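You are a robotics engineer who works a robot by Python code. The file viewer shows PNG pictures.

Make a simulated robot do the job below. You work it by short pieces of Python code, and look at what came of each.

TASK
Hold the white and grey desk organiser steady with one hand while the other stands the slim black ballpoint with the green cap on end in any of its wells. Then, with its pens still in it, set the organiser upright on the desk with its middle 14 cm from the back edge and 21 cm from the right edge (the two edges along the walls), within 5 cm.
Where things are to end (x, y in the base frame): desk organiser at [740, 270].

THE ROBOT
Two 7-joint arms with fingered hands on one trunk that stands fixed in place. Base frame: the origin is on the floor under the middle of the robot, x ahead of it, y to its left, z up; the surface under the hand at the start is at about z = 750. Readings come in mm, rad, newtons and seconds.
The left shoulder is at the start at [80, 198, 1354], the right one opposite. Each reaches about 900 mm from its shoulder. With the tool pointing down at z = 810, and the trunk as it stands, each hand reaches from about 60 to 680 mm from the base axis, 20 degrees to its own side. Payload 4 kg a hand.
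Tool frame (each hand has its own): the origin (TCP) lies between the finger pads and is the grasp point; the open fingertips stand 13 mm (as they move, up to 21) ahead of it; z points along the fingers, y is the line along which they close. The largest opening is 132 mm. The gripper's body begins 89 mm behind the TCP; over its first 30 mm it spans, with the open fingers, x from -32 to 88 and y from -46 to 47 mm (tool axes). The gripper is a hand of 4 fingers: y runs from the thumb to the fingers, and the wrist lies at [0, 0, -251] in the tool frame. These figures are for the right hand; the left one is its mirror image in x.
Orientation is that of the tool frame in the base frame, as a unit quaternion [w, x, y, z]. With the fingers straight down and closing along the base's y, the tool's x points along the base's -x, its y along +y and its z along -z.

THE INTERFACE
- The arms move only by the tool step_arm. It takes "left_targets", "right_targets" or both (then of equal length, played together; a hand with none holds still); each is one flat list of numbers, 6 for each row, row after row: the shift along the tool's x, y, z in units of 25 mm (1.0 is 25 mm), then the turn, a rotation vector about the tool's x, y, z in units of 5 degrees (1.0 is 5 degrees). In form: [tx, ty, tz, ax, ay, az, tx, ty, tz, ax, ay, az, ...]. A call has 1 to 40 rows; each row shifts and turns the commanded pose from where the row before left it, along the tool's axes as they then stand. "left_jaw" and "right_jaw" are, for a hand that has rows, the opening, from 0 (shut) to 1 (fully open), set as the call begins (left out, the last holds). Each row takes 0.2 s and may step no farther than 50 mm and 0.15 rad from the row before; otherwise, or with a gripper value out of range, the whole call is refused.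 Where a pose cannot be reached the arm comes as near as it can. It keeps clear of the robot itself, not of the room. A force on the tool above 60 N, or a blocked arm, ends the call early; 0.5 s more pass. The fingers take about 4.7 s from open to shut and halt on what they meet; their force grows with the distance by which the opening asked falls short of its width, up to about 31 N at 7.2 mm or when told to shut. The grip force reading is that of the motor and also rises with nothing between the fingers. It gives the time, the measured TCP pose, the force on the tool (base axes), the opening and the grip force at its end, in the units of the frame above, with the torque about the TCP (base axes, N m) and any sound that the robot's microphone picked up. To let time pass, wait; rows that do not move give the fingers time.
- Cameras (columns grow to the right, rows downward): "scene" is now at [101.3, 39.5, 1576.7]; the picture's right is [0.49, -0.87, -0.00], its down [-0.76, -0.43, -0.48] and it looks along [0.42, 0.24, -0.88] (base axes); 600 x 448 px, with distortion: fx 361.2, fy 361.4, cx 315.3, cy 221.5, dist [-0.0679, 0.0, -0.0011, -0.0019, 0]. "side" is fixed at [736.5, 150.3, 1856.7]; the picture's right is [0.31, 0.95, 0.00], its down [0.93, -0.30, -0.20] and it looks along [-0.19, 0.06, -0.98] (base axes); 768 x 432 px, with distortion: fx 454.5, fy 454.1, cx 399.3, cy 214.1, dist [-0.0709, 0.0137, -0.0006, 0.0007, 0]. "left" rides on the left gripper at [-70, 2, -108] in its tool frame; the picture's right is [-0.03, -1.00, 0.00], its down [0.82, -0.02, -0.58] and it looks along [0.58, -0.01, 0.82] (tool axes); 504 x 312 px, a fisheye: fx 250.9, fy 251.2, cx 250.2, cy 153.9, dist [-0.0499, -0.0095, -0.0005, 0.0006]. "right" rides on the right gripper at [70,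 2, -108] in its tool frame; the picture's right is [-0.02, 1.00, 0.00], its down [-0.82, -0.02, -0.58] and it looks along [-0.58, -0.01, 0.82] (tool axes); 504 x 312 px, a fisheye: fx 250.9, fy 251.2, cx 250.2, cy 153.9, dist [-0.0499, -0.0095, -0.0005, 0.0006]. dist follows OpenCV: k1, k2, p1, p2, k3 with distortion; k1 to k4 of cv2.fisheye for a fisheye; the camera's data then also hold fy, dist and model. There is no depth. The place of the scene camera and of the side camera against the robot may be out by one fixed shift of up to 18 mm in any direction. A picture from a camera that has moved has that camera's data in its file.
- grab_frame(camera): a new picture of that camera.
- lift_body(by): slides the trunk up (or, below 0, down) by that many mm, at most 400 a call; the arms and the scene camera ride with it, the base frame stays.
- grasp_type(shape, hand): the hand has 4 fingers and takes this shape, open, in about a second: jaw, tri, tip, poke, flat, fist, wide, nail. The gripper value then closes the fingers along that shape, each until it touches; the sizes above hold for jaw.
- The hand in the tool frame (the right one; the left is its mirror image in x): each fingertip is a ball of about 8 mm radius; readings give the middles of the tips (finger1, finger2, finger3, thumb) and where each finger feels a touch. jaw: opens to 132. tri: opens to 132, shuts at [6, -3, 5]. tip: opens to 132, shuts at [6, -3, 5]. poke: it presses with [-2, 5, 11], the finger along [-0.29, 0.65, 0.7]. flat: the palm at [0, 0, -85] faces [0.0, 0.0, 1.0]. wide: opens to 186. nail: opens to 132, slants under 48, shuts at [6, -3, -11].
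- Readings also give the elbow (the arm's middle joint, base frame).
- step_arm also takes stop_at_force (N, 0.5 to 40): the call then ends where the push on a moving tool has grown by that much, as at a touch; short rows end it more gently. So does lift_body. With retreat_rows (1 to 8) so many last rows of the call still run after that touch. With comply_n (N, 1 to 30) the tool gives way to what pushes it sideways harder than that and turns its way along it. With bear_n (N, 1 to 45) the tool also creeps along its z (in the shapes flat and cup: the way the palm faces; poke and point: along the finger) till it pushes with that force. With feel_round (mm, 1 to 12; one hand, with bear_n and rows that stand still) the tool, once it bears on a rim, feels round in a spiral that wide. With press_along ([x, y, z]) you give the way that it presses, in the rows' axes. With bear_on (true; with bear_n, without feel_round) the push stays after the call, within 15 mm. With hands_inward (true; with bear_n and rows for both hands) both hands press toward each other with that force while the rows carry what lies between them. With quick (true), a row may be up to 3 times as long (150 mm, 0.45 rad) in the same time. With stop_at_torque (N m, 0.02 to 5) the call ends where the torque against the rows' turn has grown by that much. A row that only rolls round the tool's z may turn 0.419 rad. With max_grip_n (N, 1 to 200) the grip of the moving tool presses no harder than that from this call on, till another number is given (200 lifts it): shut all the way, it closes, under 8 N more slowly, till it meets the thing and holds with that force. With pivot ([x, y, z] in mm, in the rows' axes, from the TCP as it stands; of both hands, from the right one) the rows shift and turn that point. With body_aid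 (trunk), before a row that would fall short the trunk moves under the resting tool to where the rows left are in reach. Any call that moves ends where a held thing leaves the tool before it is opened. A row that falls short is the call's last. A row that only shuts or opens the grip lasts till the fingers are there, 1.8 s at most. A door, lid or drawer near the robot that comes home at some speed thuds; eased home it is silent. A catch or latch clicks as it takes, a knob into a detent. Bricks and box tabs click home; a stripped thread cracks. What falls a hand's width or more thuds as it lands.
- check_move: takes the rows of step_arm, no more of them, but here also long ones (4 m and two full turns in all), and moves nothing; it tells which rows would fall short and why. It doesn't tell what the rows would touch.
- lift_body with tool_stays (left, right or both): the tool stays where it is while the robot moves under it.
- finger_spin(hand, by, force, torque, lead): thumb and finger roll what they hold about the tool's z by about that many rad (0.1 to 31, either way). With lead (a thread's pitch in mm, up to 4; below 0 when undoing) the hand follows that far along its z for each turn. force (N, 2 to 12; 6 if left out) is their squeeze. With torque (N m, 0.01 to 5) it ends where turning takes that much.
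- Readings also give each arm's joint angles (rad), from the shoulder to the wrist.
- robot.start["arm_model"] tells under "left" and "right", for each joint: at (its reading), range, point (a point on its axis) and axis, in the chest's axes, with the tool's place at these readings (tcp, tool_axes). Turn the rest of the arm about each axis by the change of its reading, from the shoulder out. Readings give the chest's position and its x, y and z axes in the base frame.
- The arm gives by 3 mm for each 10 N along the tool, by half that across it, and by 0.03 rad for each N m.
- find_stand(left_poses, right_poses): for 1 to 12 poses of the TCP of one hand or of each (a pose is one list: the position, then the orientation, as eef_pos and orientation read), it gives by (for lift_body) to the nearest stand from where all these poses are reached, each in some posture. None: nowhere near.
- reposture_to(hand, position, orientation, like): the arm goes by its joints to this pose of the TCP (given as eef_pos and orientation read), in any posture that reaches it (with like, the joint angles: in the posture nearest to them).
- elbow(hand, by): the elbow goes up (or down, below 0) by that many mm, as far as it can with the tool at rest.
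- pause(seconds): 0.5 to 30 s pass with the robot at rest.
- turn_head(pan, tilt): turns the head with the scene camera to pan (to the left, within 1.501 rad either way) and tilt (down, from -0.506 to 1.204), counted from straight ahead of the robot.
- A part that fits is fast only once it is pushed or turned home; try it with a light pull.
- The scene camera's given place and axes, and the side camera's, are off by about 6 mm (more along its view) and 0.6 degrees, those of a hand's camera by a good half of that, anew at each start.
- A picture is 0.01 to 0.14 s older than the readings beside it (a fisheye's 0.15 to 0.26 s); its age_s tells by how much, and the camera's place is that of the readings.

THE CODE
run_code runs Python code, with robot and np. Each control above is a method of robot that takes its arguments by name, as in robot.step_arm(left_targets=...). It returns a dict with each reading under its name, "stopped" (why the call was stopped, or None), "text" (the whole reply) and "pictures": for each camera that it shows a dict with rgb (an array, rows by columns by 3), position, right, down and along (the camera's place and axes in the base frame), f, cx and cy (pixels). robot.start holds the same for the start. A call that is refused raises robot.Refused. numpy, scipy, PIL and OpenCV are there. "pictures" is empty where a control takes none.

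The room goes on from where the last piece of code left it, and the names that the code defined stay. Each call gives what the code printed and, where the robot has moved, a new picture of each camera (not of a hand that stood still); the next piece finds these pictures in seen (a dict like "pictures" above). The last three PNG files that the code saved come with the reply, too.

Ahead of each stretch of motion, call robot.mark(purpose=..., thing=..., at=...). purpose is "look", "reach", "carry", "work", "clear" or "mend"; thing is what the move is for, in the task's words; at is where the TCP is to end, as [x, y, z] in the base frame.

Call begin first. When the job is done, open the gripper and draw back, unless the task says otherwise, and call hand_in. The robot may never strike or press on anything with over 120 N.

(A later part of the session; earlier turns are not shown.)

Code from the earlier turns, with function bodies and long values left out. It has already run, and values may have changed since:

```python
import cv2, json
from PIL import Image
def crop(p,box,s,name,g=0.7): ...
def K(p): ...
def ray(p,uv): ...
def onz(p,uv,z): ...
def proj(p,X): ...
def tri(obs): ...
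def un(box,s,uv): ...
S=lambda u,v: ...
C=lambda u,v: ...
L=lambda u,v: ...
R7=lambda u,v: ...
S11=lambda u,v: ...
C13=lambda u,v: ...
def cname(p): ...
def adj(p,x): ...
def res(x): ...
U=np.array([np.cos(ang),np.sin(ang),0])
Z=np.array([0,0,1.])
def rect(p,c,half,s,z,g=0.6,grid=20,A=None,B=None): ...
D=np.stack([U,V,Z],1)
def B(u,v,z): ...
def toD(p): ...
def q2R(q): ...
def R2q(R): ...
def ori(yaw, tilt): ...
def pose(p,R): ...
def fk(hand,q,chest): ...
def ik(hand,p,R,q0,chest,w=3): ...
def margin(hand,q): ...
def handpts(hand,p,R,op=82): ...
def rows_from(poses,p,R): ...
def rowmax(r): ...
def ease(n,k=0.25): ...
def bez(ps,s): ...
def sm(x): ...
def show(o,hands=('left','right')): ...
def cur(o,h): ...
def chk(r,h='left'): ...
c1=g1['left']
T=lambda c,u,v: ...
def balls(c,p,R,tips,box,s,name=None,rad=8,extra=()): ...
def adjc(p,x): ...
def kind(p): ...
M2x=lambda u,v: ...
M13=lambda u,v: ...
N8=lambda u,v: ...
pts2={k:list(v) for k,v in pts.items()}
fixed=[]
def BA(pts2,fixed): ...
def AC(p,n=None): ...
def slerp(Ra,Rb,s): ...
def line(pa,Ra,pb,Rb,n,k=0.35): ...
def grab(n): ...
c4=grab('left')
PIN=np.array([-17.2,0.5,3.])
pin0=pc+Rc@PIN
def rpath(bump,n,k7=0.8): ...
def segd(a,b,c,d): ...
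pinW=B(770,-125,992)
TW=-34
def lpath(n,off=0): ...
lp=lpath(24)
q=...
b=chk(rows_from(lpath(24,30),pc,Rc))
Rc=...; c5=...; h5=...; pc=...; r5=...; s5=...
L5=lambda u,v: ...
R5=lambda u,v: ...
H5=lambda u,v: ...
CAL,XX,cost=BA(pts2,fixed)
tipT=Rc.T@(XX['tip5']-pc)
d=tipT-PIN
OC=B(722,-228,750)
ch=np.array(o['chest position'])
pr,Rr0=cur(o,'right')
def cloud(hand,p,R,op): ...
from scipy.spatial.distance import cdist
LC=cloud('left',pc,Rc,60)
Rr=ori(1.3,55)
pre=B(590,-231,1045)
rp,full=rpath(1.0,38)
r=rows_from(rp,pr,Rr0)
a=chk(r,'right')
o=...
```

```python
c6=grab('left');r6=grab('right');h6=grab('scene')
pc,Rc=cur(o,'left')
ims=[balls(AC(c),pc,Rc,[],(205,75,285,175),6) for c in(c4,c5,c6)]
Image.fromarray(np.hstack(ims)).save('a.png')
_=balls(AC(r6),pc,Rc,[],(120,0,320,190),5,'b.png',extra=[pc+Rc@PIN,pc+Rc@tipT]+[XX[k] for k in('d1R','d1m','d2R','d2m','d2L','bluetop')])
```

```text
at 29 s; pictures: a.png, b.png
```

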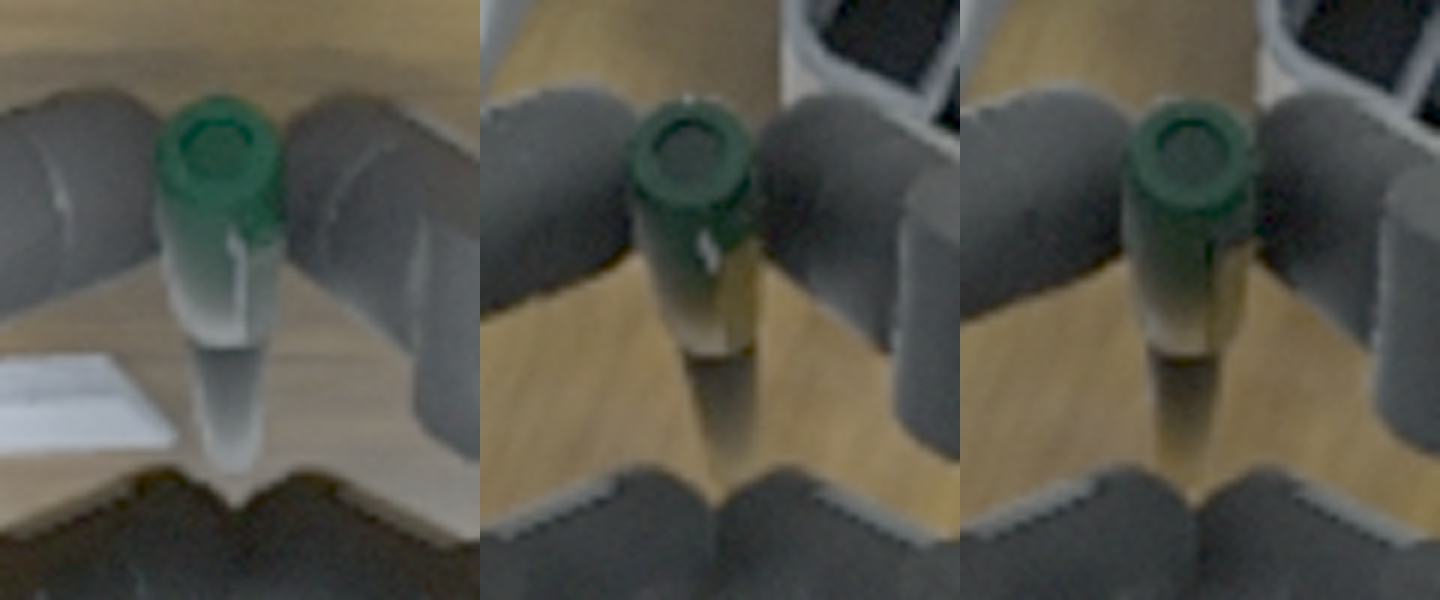

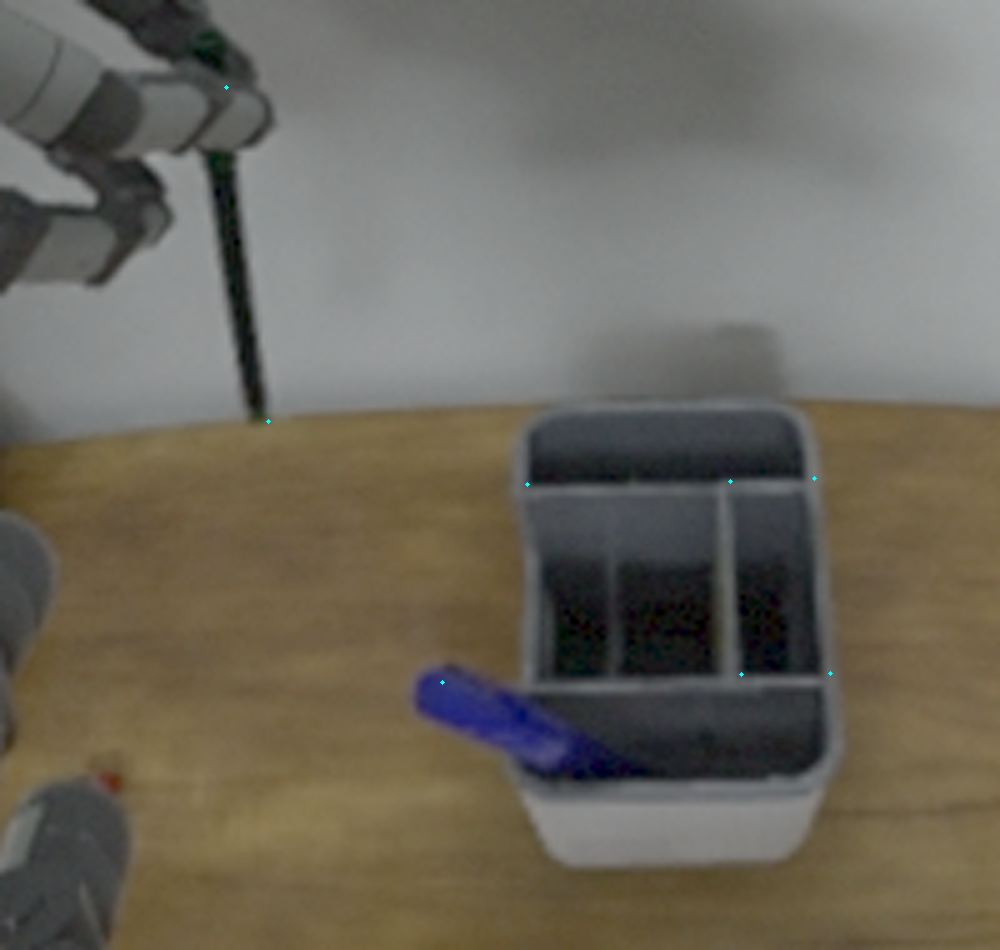

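```python
robot.mark(purpose='reach',thing='white and grey desk organiser',at=[float(x) for x in B(682,-229,783)])
o=robot.lift_body(by=-200,tool_stays='left');show(o)
r7=grab('right');c7=grab('left');pr,Rr0=cur(o,'right');pc,Rc=cur(o,'left')
_=balls(AC(r7),pr,Rr0,[],(100,0,400,240),4,'a.png',extra=[pc+Rc@tipT]+[XX[k] for k in('d1R','d1m','d2R','d2m','d2L','bluetop')])
print([toD(onz(AC(r6),un((120,0),5,uv),750.5)) for uv in((545,855),(575,868),(775,863),(803,850))])
print([toD(onz(AC(r6),un((120,0),5,uv),831)) for uv in((513,487),(822,483),(838,682),(560,792),(790,790))])
# left wall of the organiser, seen side-on in the left camera's earlier picture
for uv in((583,512),(625,545),(575,675),(628,680)):
    oo,d=ray(AC(c1),un((150,140),10,uv));oo,d=toD(oo),toD(d)
    print([np.round(oo+d*(u-oo[0])/d[0],1) for u in(690,755)])
```

```text
t 33.9 stopped None chest [3.0, 2.1, 1244.1]
left uvz [ 762.054 -111.543  985.9  ] z [ 0.236 -0.508 -0.829] y [ 0.906  0.424 -0.001]
   {'eef_pos': [623.3, 452.4, 985.9], 'force': [-0.3, 0.6, 0.4], 'moment': [-0.01, 0.02, 0.01], 'finger_gap': 3.1, 'finger_force': 4.1, 'shape': 'jaw', 'fingertips': [[-17.2, 10.4, 4.9], [18.3, 5.4, 4.1], [17.7, -6.6, 3.8], [-18.5, -8.8, 5.0]], 'touch': [[-16.8, 6.2, 4.5], None, None, [-16.2, -3.1, 3.5]], 'joint angles': [0.637, 0.325, 0.993, 0.768, 1.223, -2.121, 1.468], 'elbow': [262.8, 333.9, 1077.2]}
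right uvz [ 587.183 -228.027  924.   ] z [ 0.819  0.024 -0.573] y [ 0.027 -1.    -0.003]
   {'eef_pos': [579.5, 246.9, 924.0], 'force': [-0.3, -0.7, 0.4], 'moment': [-0.03, 0.0, 0.0], 'finger_gap': 132.0, 'finger_force': 0.0, 'shape': 'jaw', 'fingertips': [[18.3, 73.9, 5.1], [-17.9, 72.8, 4.8], [-18.3, -74.6, 4.4], [17.5, -74.5, 5.4]], 'joint angles': [-0.695, -0.106, 1.473, 0.29, 0.346, -0.812, 1.62], 'elbow': [196.0, -99.3, 1079.6], 'hand out of reach, approached as far as the arm can': 'row 1'}
[array([ 657.393, -184.204,  750.5  ]), array([ 652.858, -194.707,  750.5  ]), array([ 654.929, -263.143,  750.5  ]), array([ 659.56 , -272.906,  750.5  ])]
[array([ 754.325, -177.665,  831.   ]), array([ 755.87 , -275.279,  831.   ]), array([ 686.861, -276.589,  831.   ]), array([ 652.764, -196.906,  831.   ]), array([ 653.603, -261.544,  831.   ])]
[array([ 690. , -180.5,  801.5]), array([ 755. , -190.5,  794.7])]
[array([ 690. , -172.6,  807.2]), array([ 755. , -181.4,  801.3])]
[array([ 690. , -180.9,  831.2]), array([ 755. , -190.8,  828.7])]
[array([ 690. , -171.2,  831.7]), array([ 755. , -179.7,  829.3])]
at 34 s; pictures: scene, right, side, a.png
```

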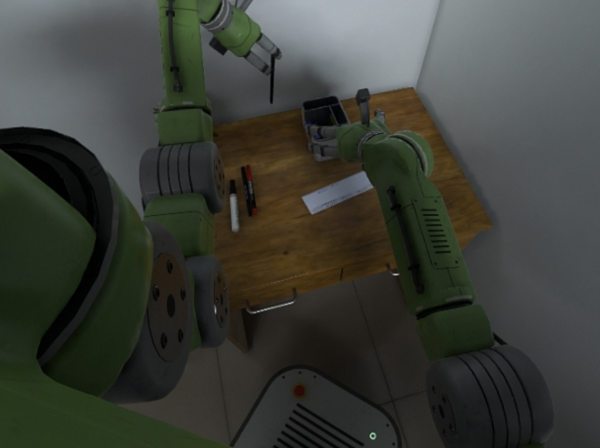

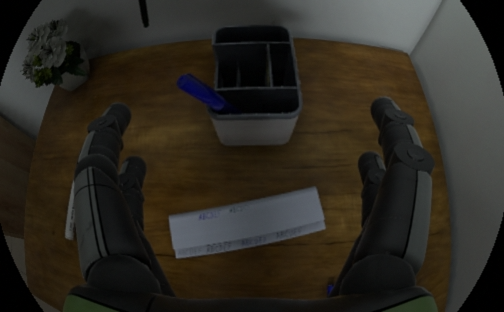

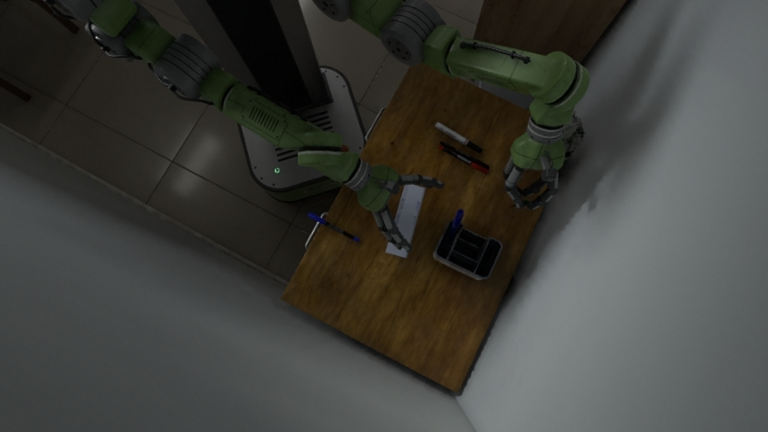

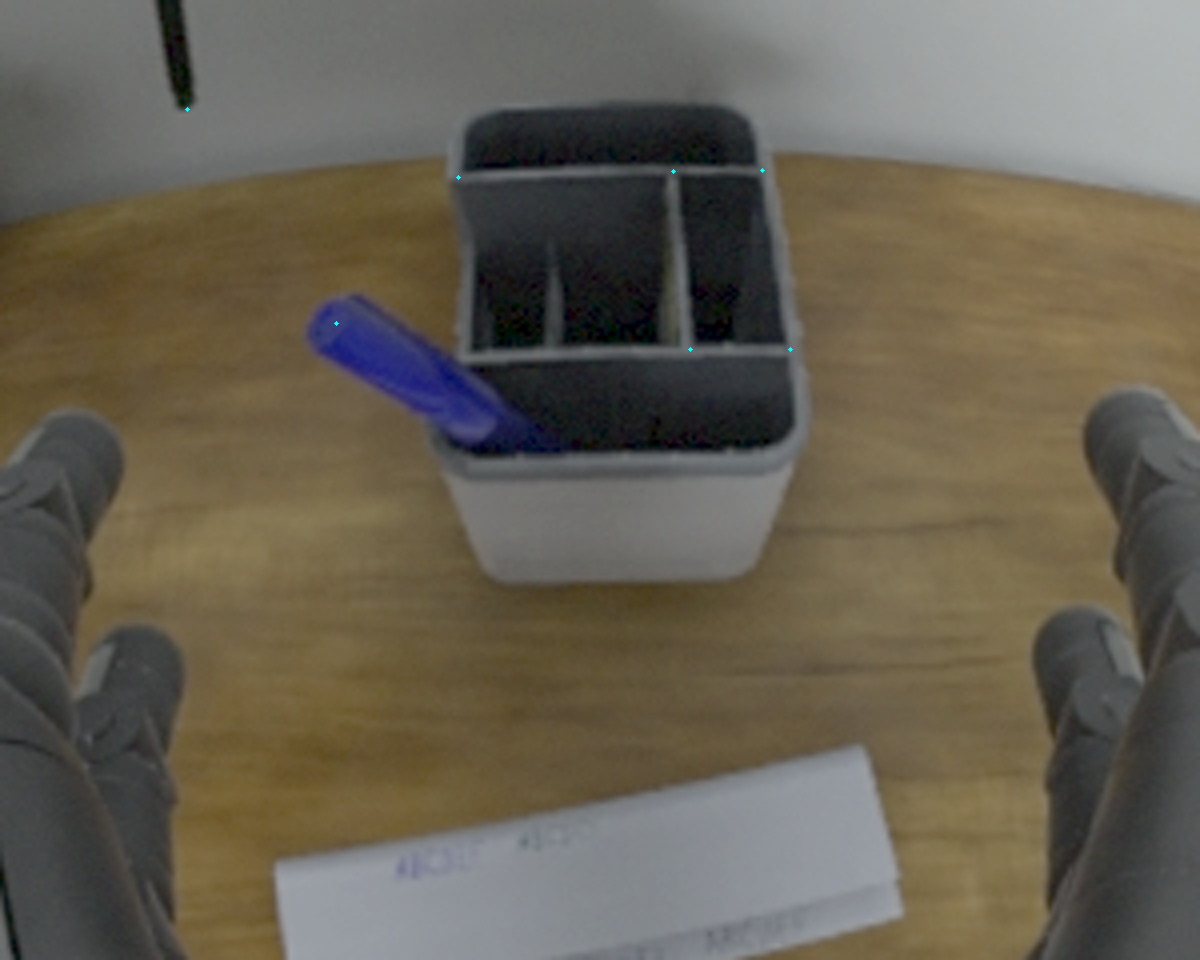

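```python
print(o['text'][-600:])
pG=B(685,-229.5,783);pT=B(718-37.5,-322,783)
print(chk(rows_from([(B(625,-230.5,805),Rr),(pG,Rr),(pG+20*Z,Rr),(pT+20*Z,Rr),(pT,Rr)],pr,Rr0),'right'))
ch=np.array(o['chest position'])
for dz in(0,-60,-100):
    for p in(pG,pT): print(dz,ik('right',p,Rr,np.array(o['right_joint angles']),ch+dz*Z))
```

```text
ht_force: [-0.3, -0.7, 0.4]
right_moment: [-0.03, 0.0, 0.0]
right_finger_gap: 132.0
right_finger_force: 0.0
right_shape: jaw
right_fingertips: [[18.3, 73.9, 5.1], [-17.9, 72.8, 4.8], [-18.3, -74.6, 4.4], [17.5, -74.5, 5.4]]
right_joint angles: [-0.695, -0.106, 1.473, 0.29, 0.346, -0.812, 1.62]
right_elbow: [196.0, -99.3, 1079.6]
right hand out of reach, approached as far as the arm can: row 1
trunk travel left (down, up): [-654.0, 186.0]
chest position: [3.0, 2.1, 1244.1]
chest axes: [[1.0, 0.0, -0.0024], [0.0, 1.0, -0.0017], [0.0024, 0.0017, 1.0]]
head pan, tilt: [0.51, 1.065]
stops so far: 1
right hand would fall short: row 5 (row 5: the arm is stretched; short by 8.0 mm and 0.0 rad; the last pose is in reach with the trunk moved by -150.0 mm; with body_aid the robot looks for a place from which the rows are in reach)
0 (array([-0.707,  0.889,  0.047,  0.272,  0.36 , -0.304,  1.322]), np.float64(0.7970295263982985))
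0 (array([-0.545,  1.029, -0.168,  0.328,  0.792, -0.365,  0.843]), np.float64(5.648592493492155))
-60 (array([-0.707,  0.626,  0.569,  0.181,  0.303, -0.494,  1.484]), np.float64(0.17332543539366918))
-60 (array([-0.544,  0.707,  0.434,  0.238,  0.6  , -0.556,  1.154]), np.float64(0.2582483640093921))
-100 (array([-0.707,  0.559,  0.747,  0.163,  0.302, -0.6  ,  1.545]), np.float64(0.11926412659345151))
-100 (array([-0.544,  0.628,  0.639,  0.202,  0.561, -0.652,  1.254]), np.float64(0.16620823268433607))
at 34 s; pictures: scene, side
```

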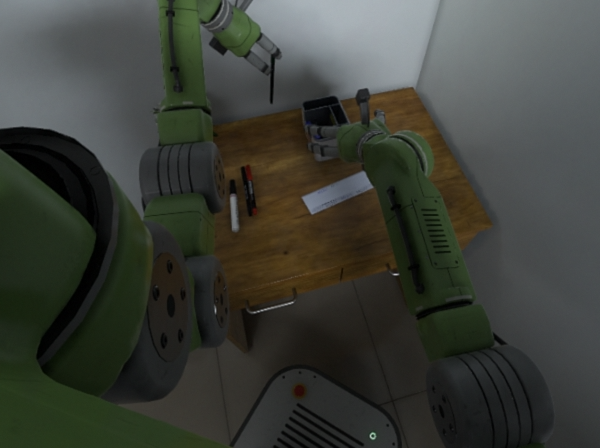

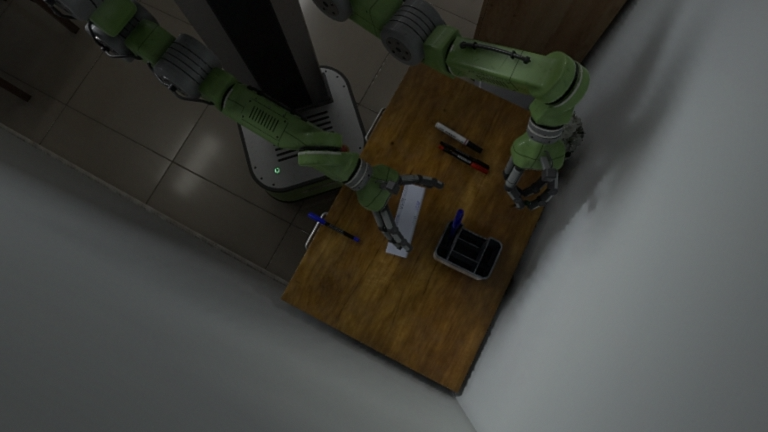

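```python
import re
def cmdpos(h):
    t=robot.check_move(**{h+'_targets':[0.]*6})['text'];tp=np.array(json.loads(re.search(r'\[\[.*\]\]',t).group(0)))
    p,R=cur(o,h);return (tp-np.array(o[h+'_fingertips'])@R.T).mean(0)
dr=cmdpos('right')-pr;print(toD(dr),toD(cmdpos('left')-pc))
if np.linalg.norm(dr)<12:
    o=robot.lift_body(by=-80,tool_stays='left');show(o)
    r7=grab('right');pr,Rr0=cur(o,'right');pc,Rc=cur(o,'left')
    _=balls(AC(r7),pr,Rr0,[],(100,0,400,240),4,'a.png',extra=[XX[k] for k in('d1R','d1m','d2R','d2m','d2L','bluetop')])
    print(toD(cmdpos('right')-pr))
```

```text
[ 1.425 -1.64   0.153] [0.533 0.341 0.329]
t 36.7 stopped None chest [3.0, 1.6, 1176.4]
left uvz [ 761.978 -111.049  985.9  ] z [ 0.236 -0.508 -0.829] y [ 0.906  0.424 -0.001]
   {'eef_pos': [622.9, 452.7, 985.9], 'force': [0.7, 0.5, -0.4], 'moment': [-0.03, 0.02, -0.01], 'finger_gap': 3.1, 'finger_force': 3.5, 'shape': 'jaw', 'fingertips': [[-17.2, 10.4, 4.9], [18.3, 5.4, 4.1], [17.7, -6.6, 3.8], [-18.5, -8.8, 5.0]], 'touch': [[-17.1, 5.5, 2.8], None, None, [-16.9, -4.1, 3.2]], 'joint angles': [0.637, 0.428, 1.065, 0.705, 1.332, -2.278, 1.621], 'elbow': [275.0, 338.7, 1045.6]}
right uvz [ 587.471 -228.448  843.8  ] z [ 0.819  0.024 -0.573] y [ 0.027 -1.    -0.003]
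   {'eef_pos': [580.0, 246.8, 843.8], 'force': [0.4, 0.1, 0.0], 'moment': [-0.04, 0.04, 0.0], 'finger_gap': 132.0, 'finger_force': 0.0, 'shape': 'jaw', 'fingertips': [[18.3, 73.9, 5.1], [-17.9, 72.8, 4.8], [-18.3, -74.6, 4.4], [17.5, -74.5, 5.4]], 'joint angles': [-0.695, -0.105, 1.4, 0.36, 0.346, -0.812, 1.621], 'elbow': [196.5, -99.7, 1000.4]}
[ 1.137 -1.219  0.353]
at 37 s; pictures: scene, right, side, a.png
```

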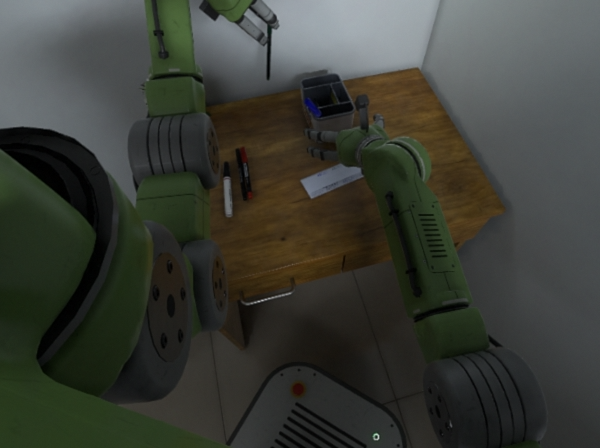

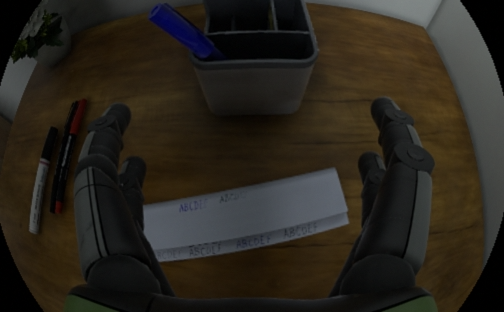

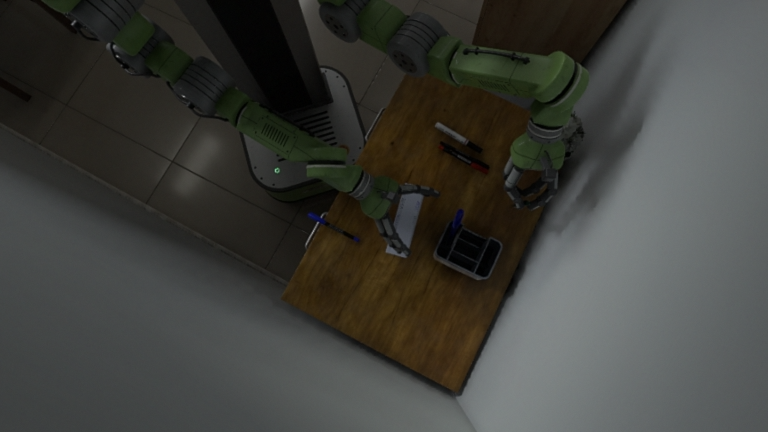

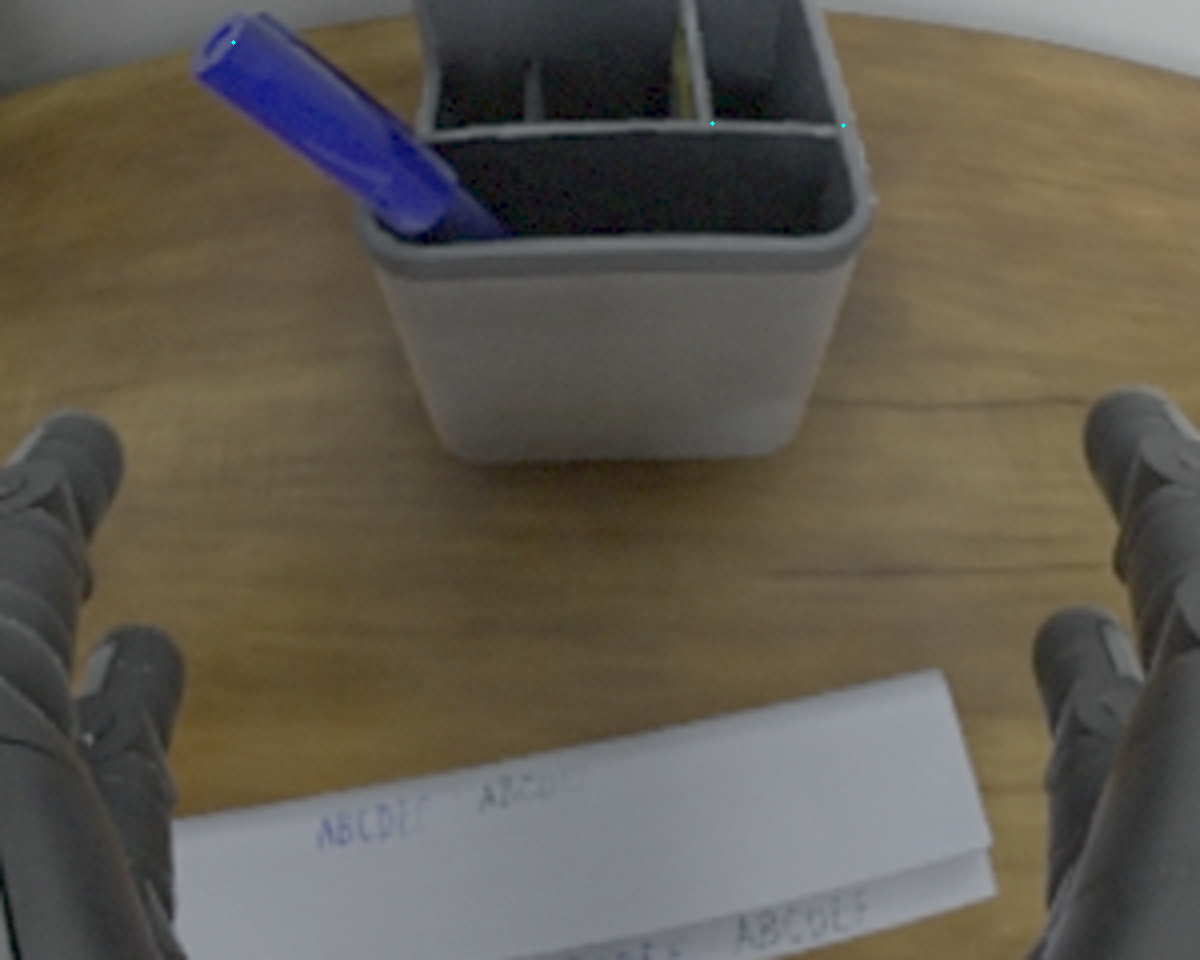

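```python
pG=B(688,-229,782)
r=rows_from(line(pr+B(.6,-.8,.2),Rr0,pG,Rr,10),pr+B(.6,-.8,.2),Rr0);a=chk(r,'right');print(a)
print(chk(rows_from([(pG,Rr),(pG+20*Z,Rr),(pT+20*Z,Rr),(pT,Rr)],pr,Rr0),'right'))
if a=='every row is in reach':
    robot.mark(purpose='reach',thing='white and grey desk organiser',at=[float(x) for x in pG])
    o=robot.step_arm(right_targets=r);show(o)
    r8=grab('right');pr,Rr0=cur(o,'right');pc,Rc=cur(o,'left');s8=grab('side');c8=grab('left')
    _=balls(AC(r8),pr,Rr0,[],(50,0,450,312),3,'a.png')
    Image.fromarray(np.hstack([rect(AC(c),B(700,-228,0),120,3,831,g=0.5) for c in(c8,s8)])).save('b.png')
```

```text
every row is in reach
every row is in reach
t 39.0 stopped None chest [3.5, 2.1, 1176.3]
left uvz [ 761.829 -110.485  986.2  ] z [ 0.236 -0.508 -0.829] y [ 0.906  0.424 -0.001]
   {'eef_pos': [622.4, 453.0, 986.2], 'force': [-0.3, 0.8, 0.1], 'moment': [0.01, -0.02, 0.01], 'finger_gap': 3.1, 'finger_force': 4.2, 'shape': 'jaw', 'fingertips': [[-17.2, 10.4, 4.9], [18.3, 5.4, 4.1], [17.7, -6.6, 3.8], [-18.5, -8.8, 5.0]], 'touch': [[-16.9, 5.9, 2.2], None, None, [-16.5, -4.0, 3.1]], 'joint angles': [0.637, 0.426, 1.07, 0.705, 1.333, -2.283, 1.625], 'elbow': [274.8, 339.1, 1046.8]}
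right uvz [ 688.106 -228.986  781.9  ] z [ 0.821  0.023 -0.571] y [ 0.028 -1.    -0.001]
   {'eef_pos': [652.4, 316.7, 781.9], 'force': [-0.8, -0.5, -0.5], 'moment': [0.0, -0.01, 0.0], 'finger_gap': 132.0, 'finger_force': 0.1, 'shape': 'jaw', 'fingertips': [[18.3, 73.9, 5.1], [-17.9, 72.8, 4.8], [-18.3, -74.6, 4.4], [17.5, -74.5, 5.4]], 'joint angles': [-0.707, 0.613, 0.625, 0.15, 0.311, -0.497, 1.477], 'elbow': [282.8, -25.1, 1016.9], "joints allow a turn about the tool's z of": [1.571, -4.538]}
at 39 s; pictures: scene, right, side, a.png, b.png
```

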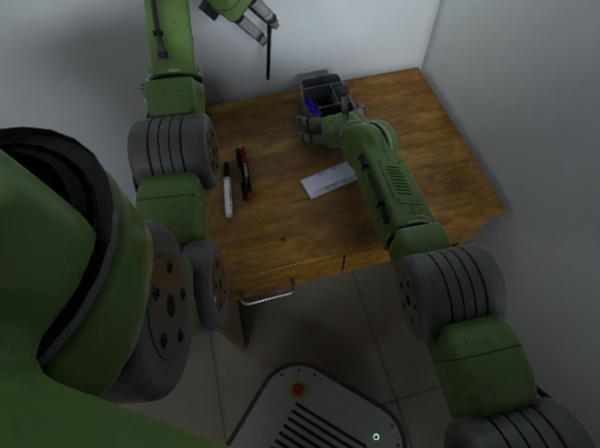

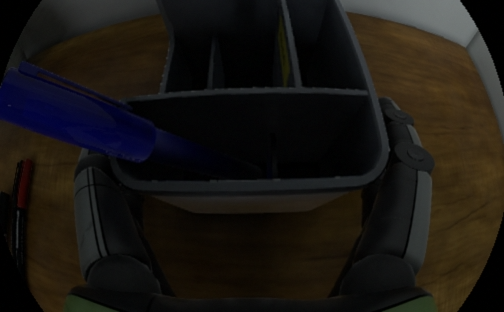

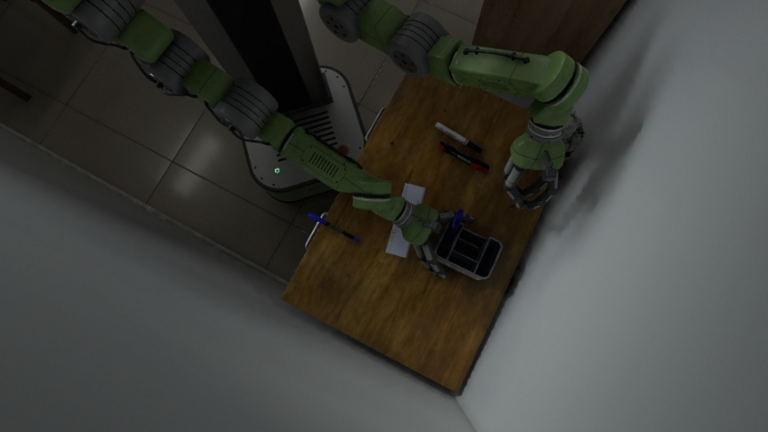

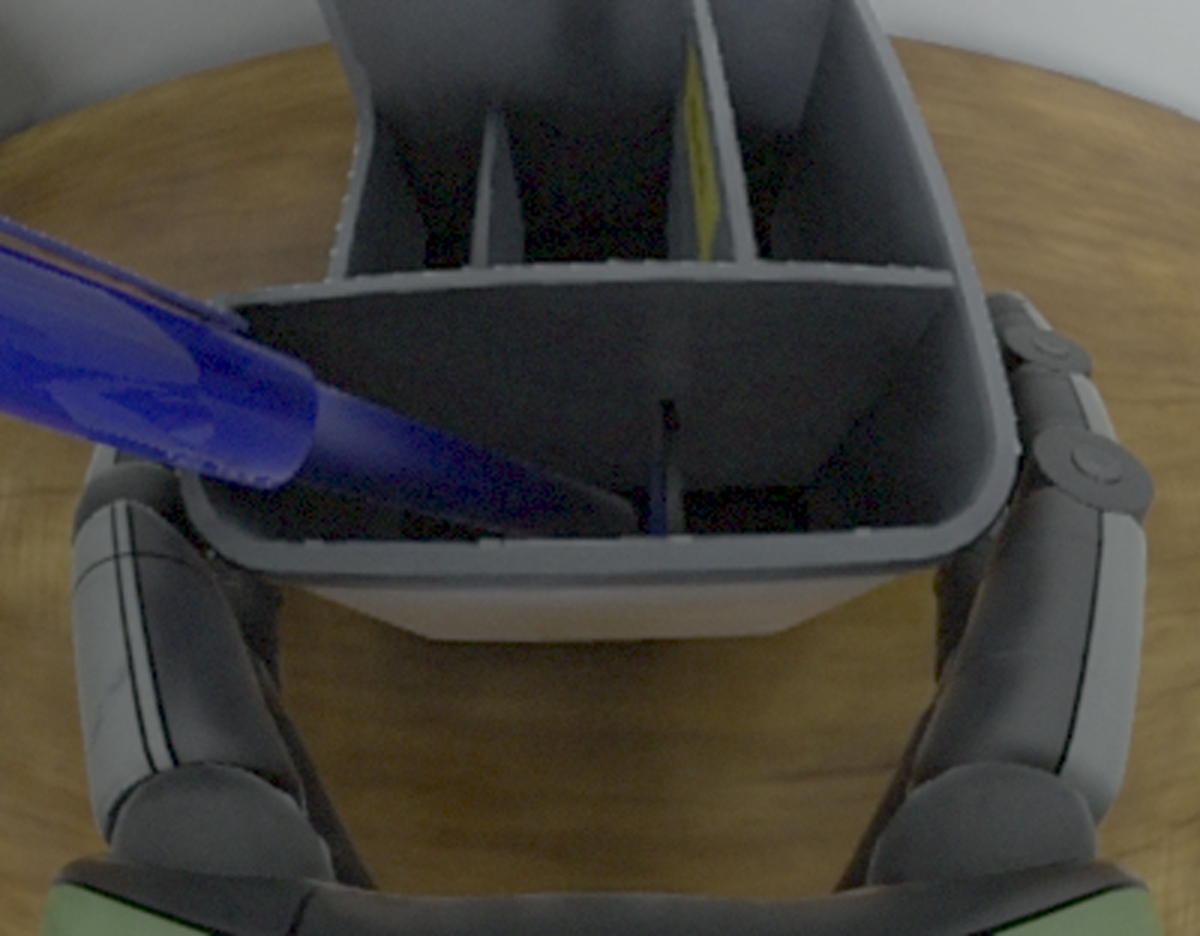

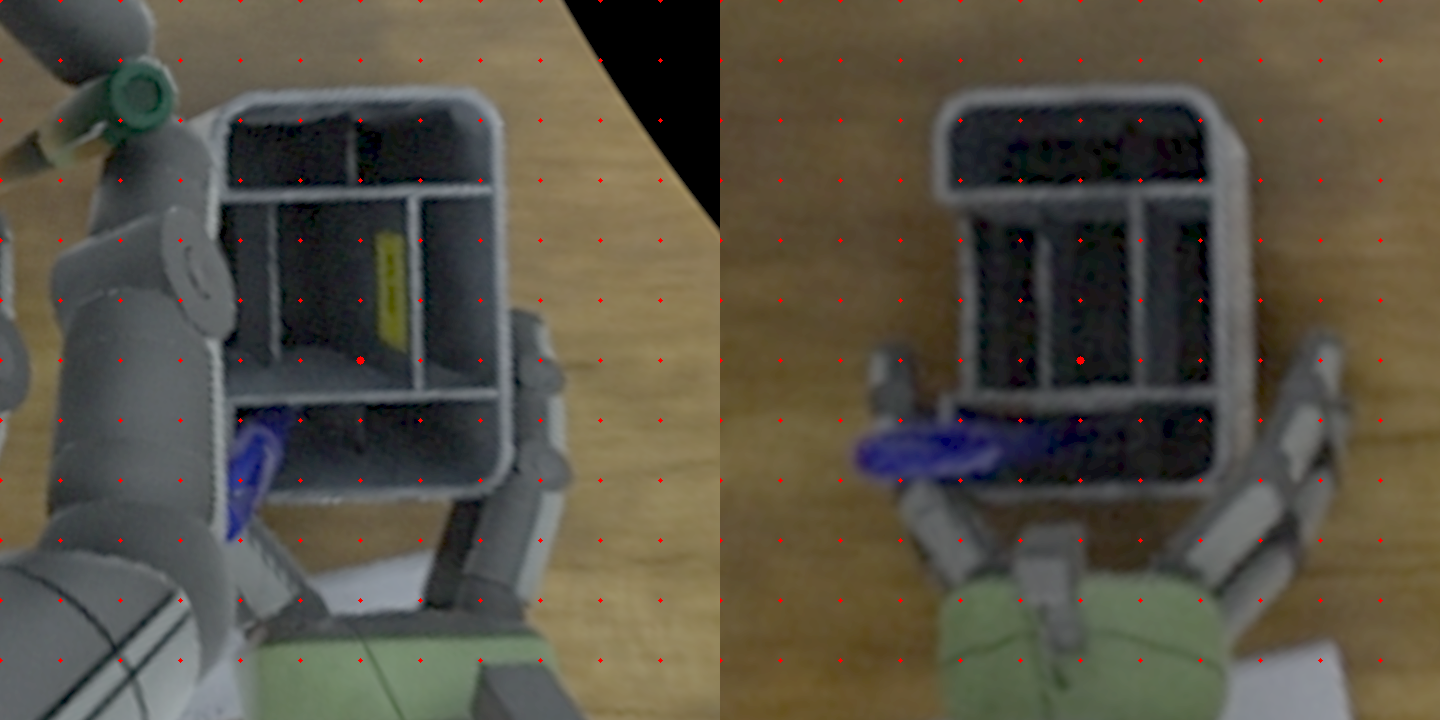

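```python
robot.mark(purpose='work',thing='white and grey desk organiser',at=[float(x) for x in pG])
o=robot.step_arm(right_targets=[0.]*6*4,right_jaw=0.0,max_grip_n=22);show(o)
r8=grab('right');pr,Rr0=cur(o,'right');pc,Rc=cur(o,'left');s8=grab('side');c8=grab('left');h8=grab('scene')
_=balls(AC(r8),pr,Rr0,[],(50,0,450,312),3,'a.png')
Image.fromarray(np.hstack([rect(AC(c),B(700,-228,0),120,3,831,g=0.5) for c in(c8,s8)])).save('b.png')
_=balls(AC(h8),pr,Rr0,[],(220,0,380,160),6,'c.png',extra=[pc+Rc@PIN,pc+Rc@tipT]+[XX[k] for k in('d1R','d1m','d2R','d2m','d2L','bluetop')])
```

```text
t 42.6 stopped None chest [3.2, 2.4, 1176.5]
left uvz [ 762.042 -110.553  986.1  ] z [ 0.236 -0.508 -0.829] y [ 0.906  0.424 -0.001]
   {'eef_pos': [622.6, 453.1, 986.1], 'force': [-0.3, 0.1, -0.5], 'mean force': [-0.08, 0.01, -0.17], 'moment': [-0.03, 0.02, 0.0], 'finger_gap': 3.1, 'finger_force': 3.7, 'shape': 'jaw', 'fingertips': [[-17.2, 10.4, 4.9], [18.3, 5.4, 4.1], [17.7, -6.6, 3.8], [-18.5, -8.8, 5.0]], 'touch': [[-16.9, 6.1, 2.8], None, None, [-16.9, -3.4, 2.2]], 'joint angles': [0.637, 0.426, 1.068, 0.705, 1.333, -2.281, 1.623], 'elbow': [271.5, 342.0, 1046.3]}
right uvz [ 688.679 -229.545  783.   ] z [ 0.82   0.021 -0.572] y [ 0.026 -1.    -0.   ]
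   {'eef_pos': [653.2, 316.7, 783.0], 'force': [0.2, 0.9, 0.2], 'mean force': [0.13, 0.13, -0.01], 'moment': [-0.05, 0.01, -0.02], 'finger_gap': 86.6, 'finger_force': 22.2, 'shape': 'jaw', 'fingertips': [[17.2, 51.0, 4.8], [-18.0, 49.9, 5.2], [-17.9, -51.3, 4.5], [18.6, -52.9, 4.5]], 'touch': [[19.0, 47.3, 4.7], [-18.7, 45.6, 5.2], [-17.3, -46.4, 5.8], [18.6, -47.4, 5.1]], 'joint angles': [-0.707, 0.62, 0.616, 0.15, 0.309, -0.496, 1.478], 'elbow': [284.1, -24.1, 1019.5], "joints allow a turn about the tool's z of": [1.571, -4.538]}
at 43 s; pictures: scene, right, side, a.png, b.png, c.png
```

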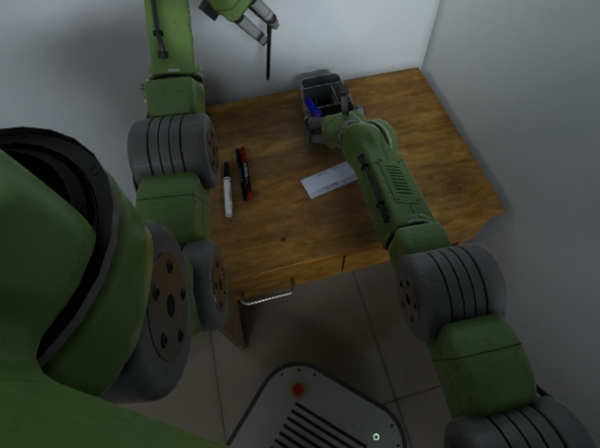

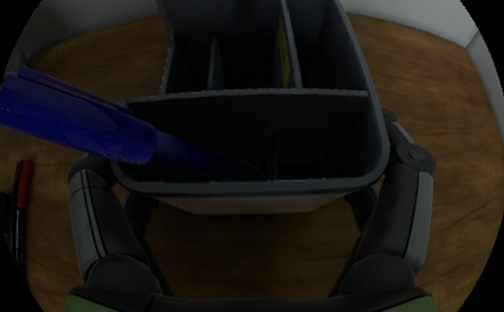

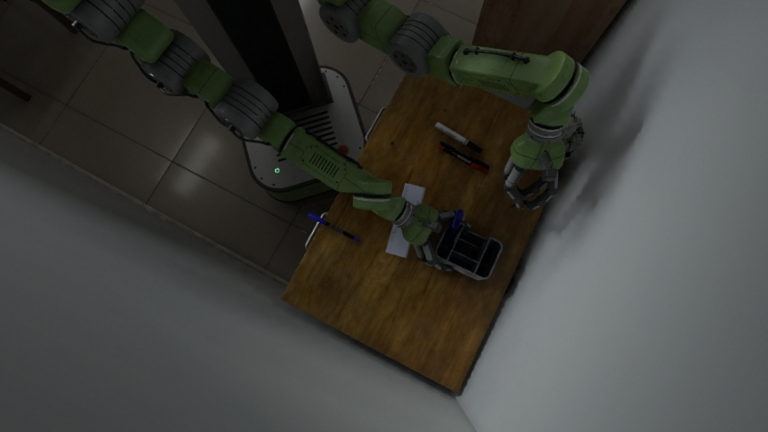

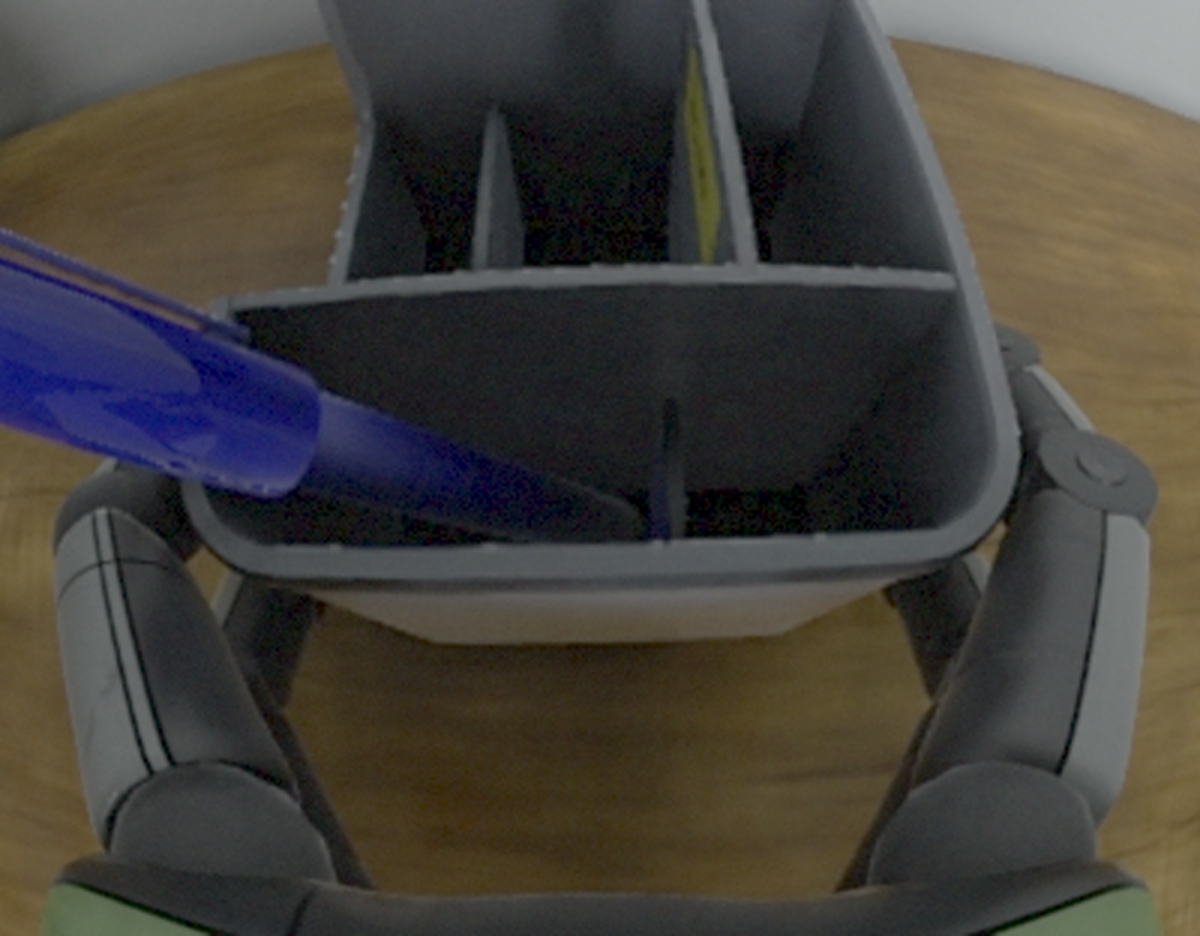

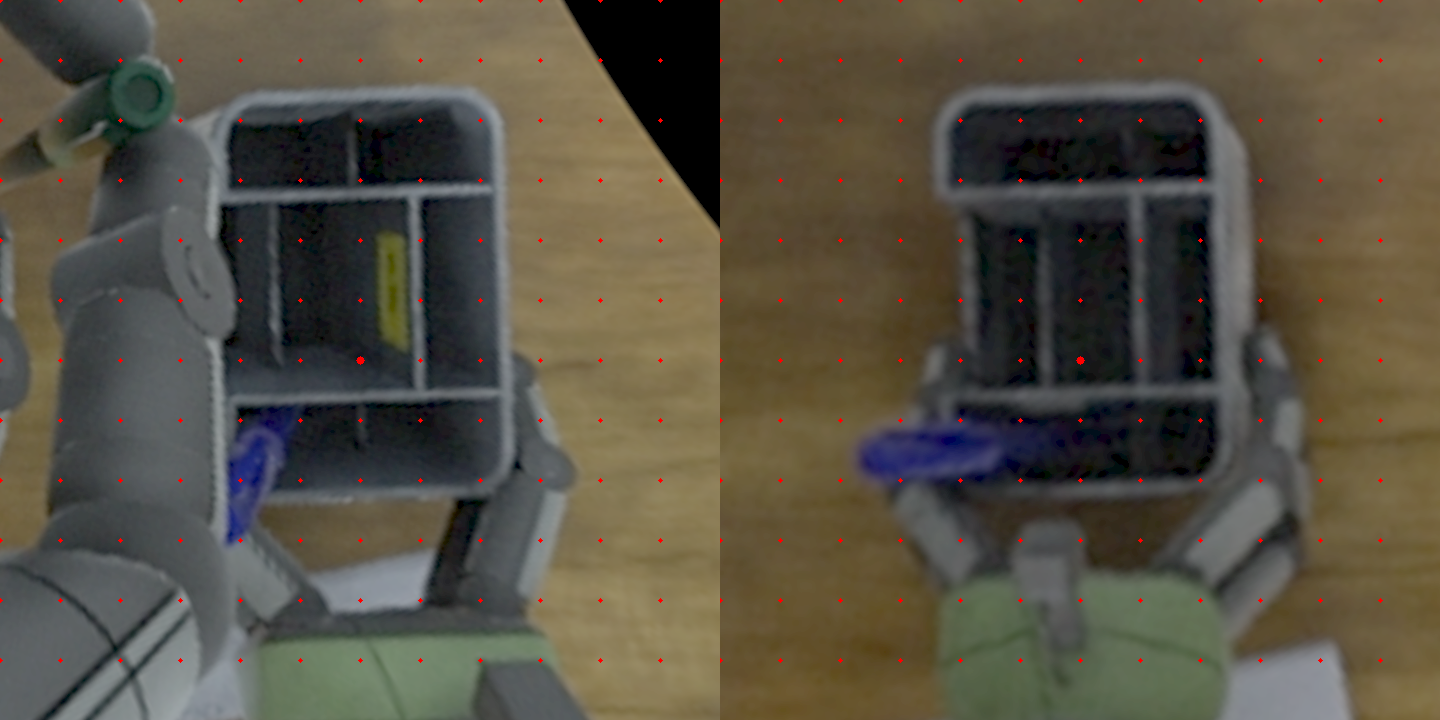

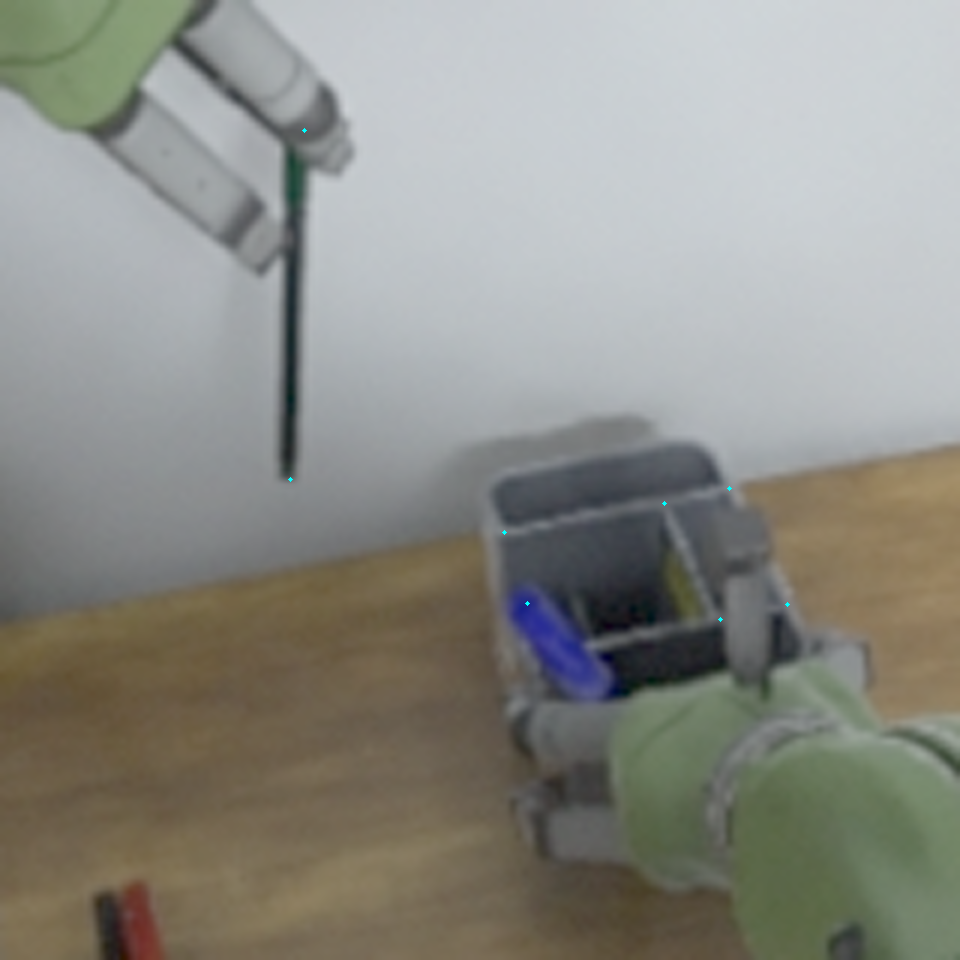

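```python
tipT=np.array([71.5,0.0,92.4])
Rq=ori(115,-44.5);tgt=B(771.5,-254,850);pq=tgt-Rq@tipT
tip0=pc+Rc@tipT
pth=[]
for s in ease(11,0.35):
    R=slerp(Rc,Rq,s);pth.append((bez([tip0,B(769,-215,872),tgt],s)-R@tipT,R))
r=rows_from(pth,pc,Rc);a=chk(rows_from(pth+[(pq-100*Z,Rq)],pc,Rc));print(rowmax(r),a)
blue=np.array([B(667,-192+22*t,831+48*t) for t in np.linspace(0,1.1,8)])
for dz in(0,50,100):
    LC=cloud('left',pq-dz*Z,Rq,72);print(dz,cdist(LC,cloud('right',pr,Rr0,75)).min(),cdist(LC,blue).min(),(LC@U).max(),LC[:,2].min())
if a=='every row is in reach':
    robot.mark(purpose='carry',thing='slim black ballpoint with the green cap',at=[float(x) for x in pq-95*Z])
    o=robot.step_arm(left_targets=r);show(o)
    pc,Rc=cur(o,'left');s9=grab('side');c9=grab('left');h9=grab('scene');tp=pc+Rc@tipT;print(toD(tp))
    ex=[pc+Rc@PIN,tp,tp*[1,1,0]+831*Z]+[XX[k] for k in('d2R','d2m','d2L')]
    _=balls(AC(c9),pc,Rc,[],(150,50,350,210),5,'a.png',extra=ex)
    _=balls(AC(h9),pc,Rc,[],(270,0,380,120),8,'b.png',extra=ex)
    _=balls(AC(s9),pc,Rc,[],(430,190,560,300),8,'c.png',extra=ex)
```

```text
(11, np.float64(20.0), np.float64(0.022)) every row is in reach
0 42.031714743639775 106.06174347138052 840.2753373455262 944.278825521136
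50 24.15701032466329 68.38744273612905 840.2753373455262 894.278825521136
100 19.908932744039593 25.572759678582692 840.2753373455262 844.278825521136
t 45.1 stopped None chest [3.5, 2.1, 1176.5]
left uvz [ 766.118 -241.54   965.2  ] z [ 0.293 -0.635 -0.715] y [ 0.907  0.421 -0.002]
   {'eef_pos': [717.0, 362.2, 965.2], 'force': [0.2, 0.5, 0.1], 'moment': [0.0, -0.02, -0.01], 'finger_gap': 3.1, 'finger_force': 3.8, 'shape': 'jaw', 'fingertips': [[-17.2, 10.4, 4.9], [18.3, 5.4, 4.1], [17.7, -6.6, 3.8], [-18.5, -8.8, 5.0]], 'touch': [[-17.0, 5.6, 3.1], None, None, [-16.6, -2.5, 3.6]], 'joint angles': [0.445, 0.433, 0.894, 0.799, 1.121, -1.861, 1.497], 'elbow': [299.4, 301.8, 1018.3], "joints allow a turn about the tool's z of": [4.538, -1.571]}
right uvz [ 688.677 -229.404  783.   ] z [ 0.82   0.021 -0.572] y [ 0.026 -1.    -0.   ]
   {'eef_pos': [653.1, 316.8, 783.0], 'force': [-0.1, 0.6, 0.3], 'moment': [-0.04, -0.02, -0.02], 'finger_gap': 86.6, 'finger_force': 22.5, 'shape': 'jaw', 'fingertips': [[17.2, 51.0, 4.8], [-18.0, 49.9, 5.2], [-17.9, -51.3, 4.5], [18.6, -52.9, 4.5]], 'touch': [[18.9, 47.4, 3.9], [-18.1, 46.2, 5.0], [-17.7, -45.9, 5.0], [18.6, -48.0, 5.4]], 'joint angles': [-0.707, 0.62, 0.618, 0.148, 0.307, -0.497, 1.48], 'elbow': [283.7, -25.1, 1021.2]}
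[ 771.58  -253.815  849.142]
at 45 s; pictures: scene, left, side, a.png, b.png, c.png
```

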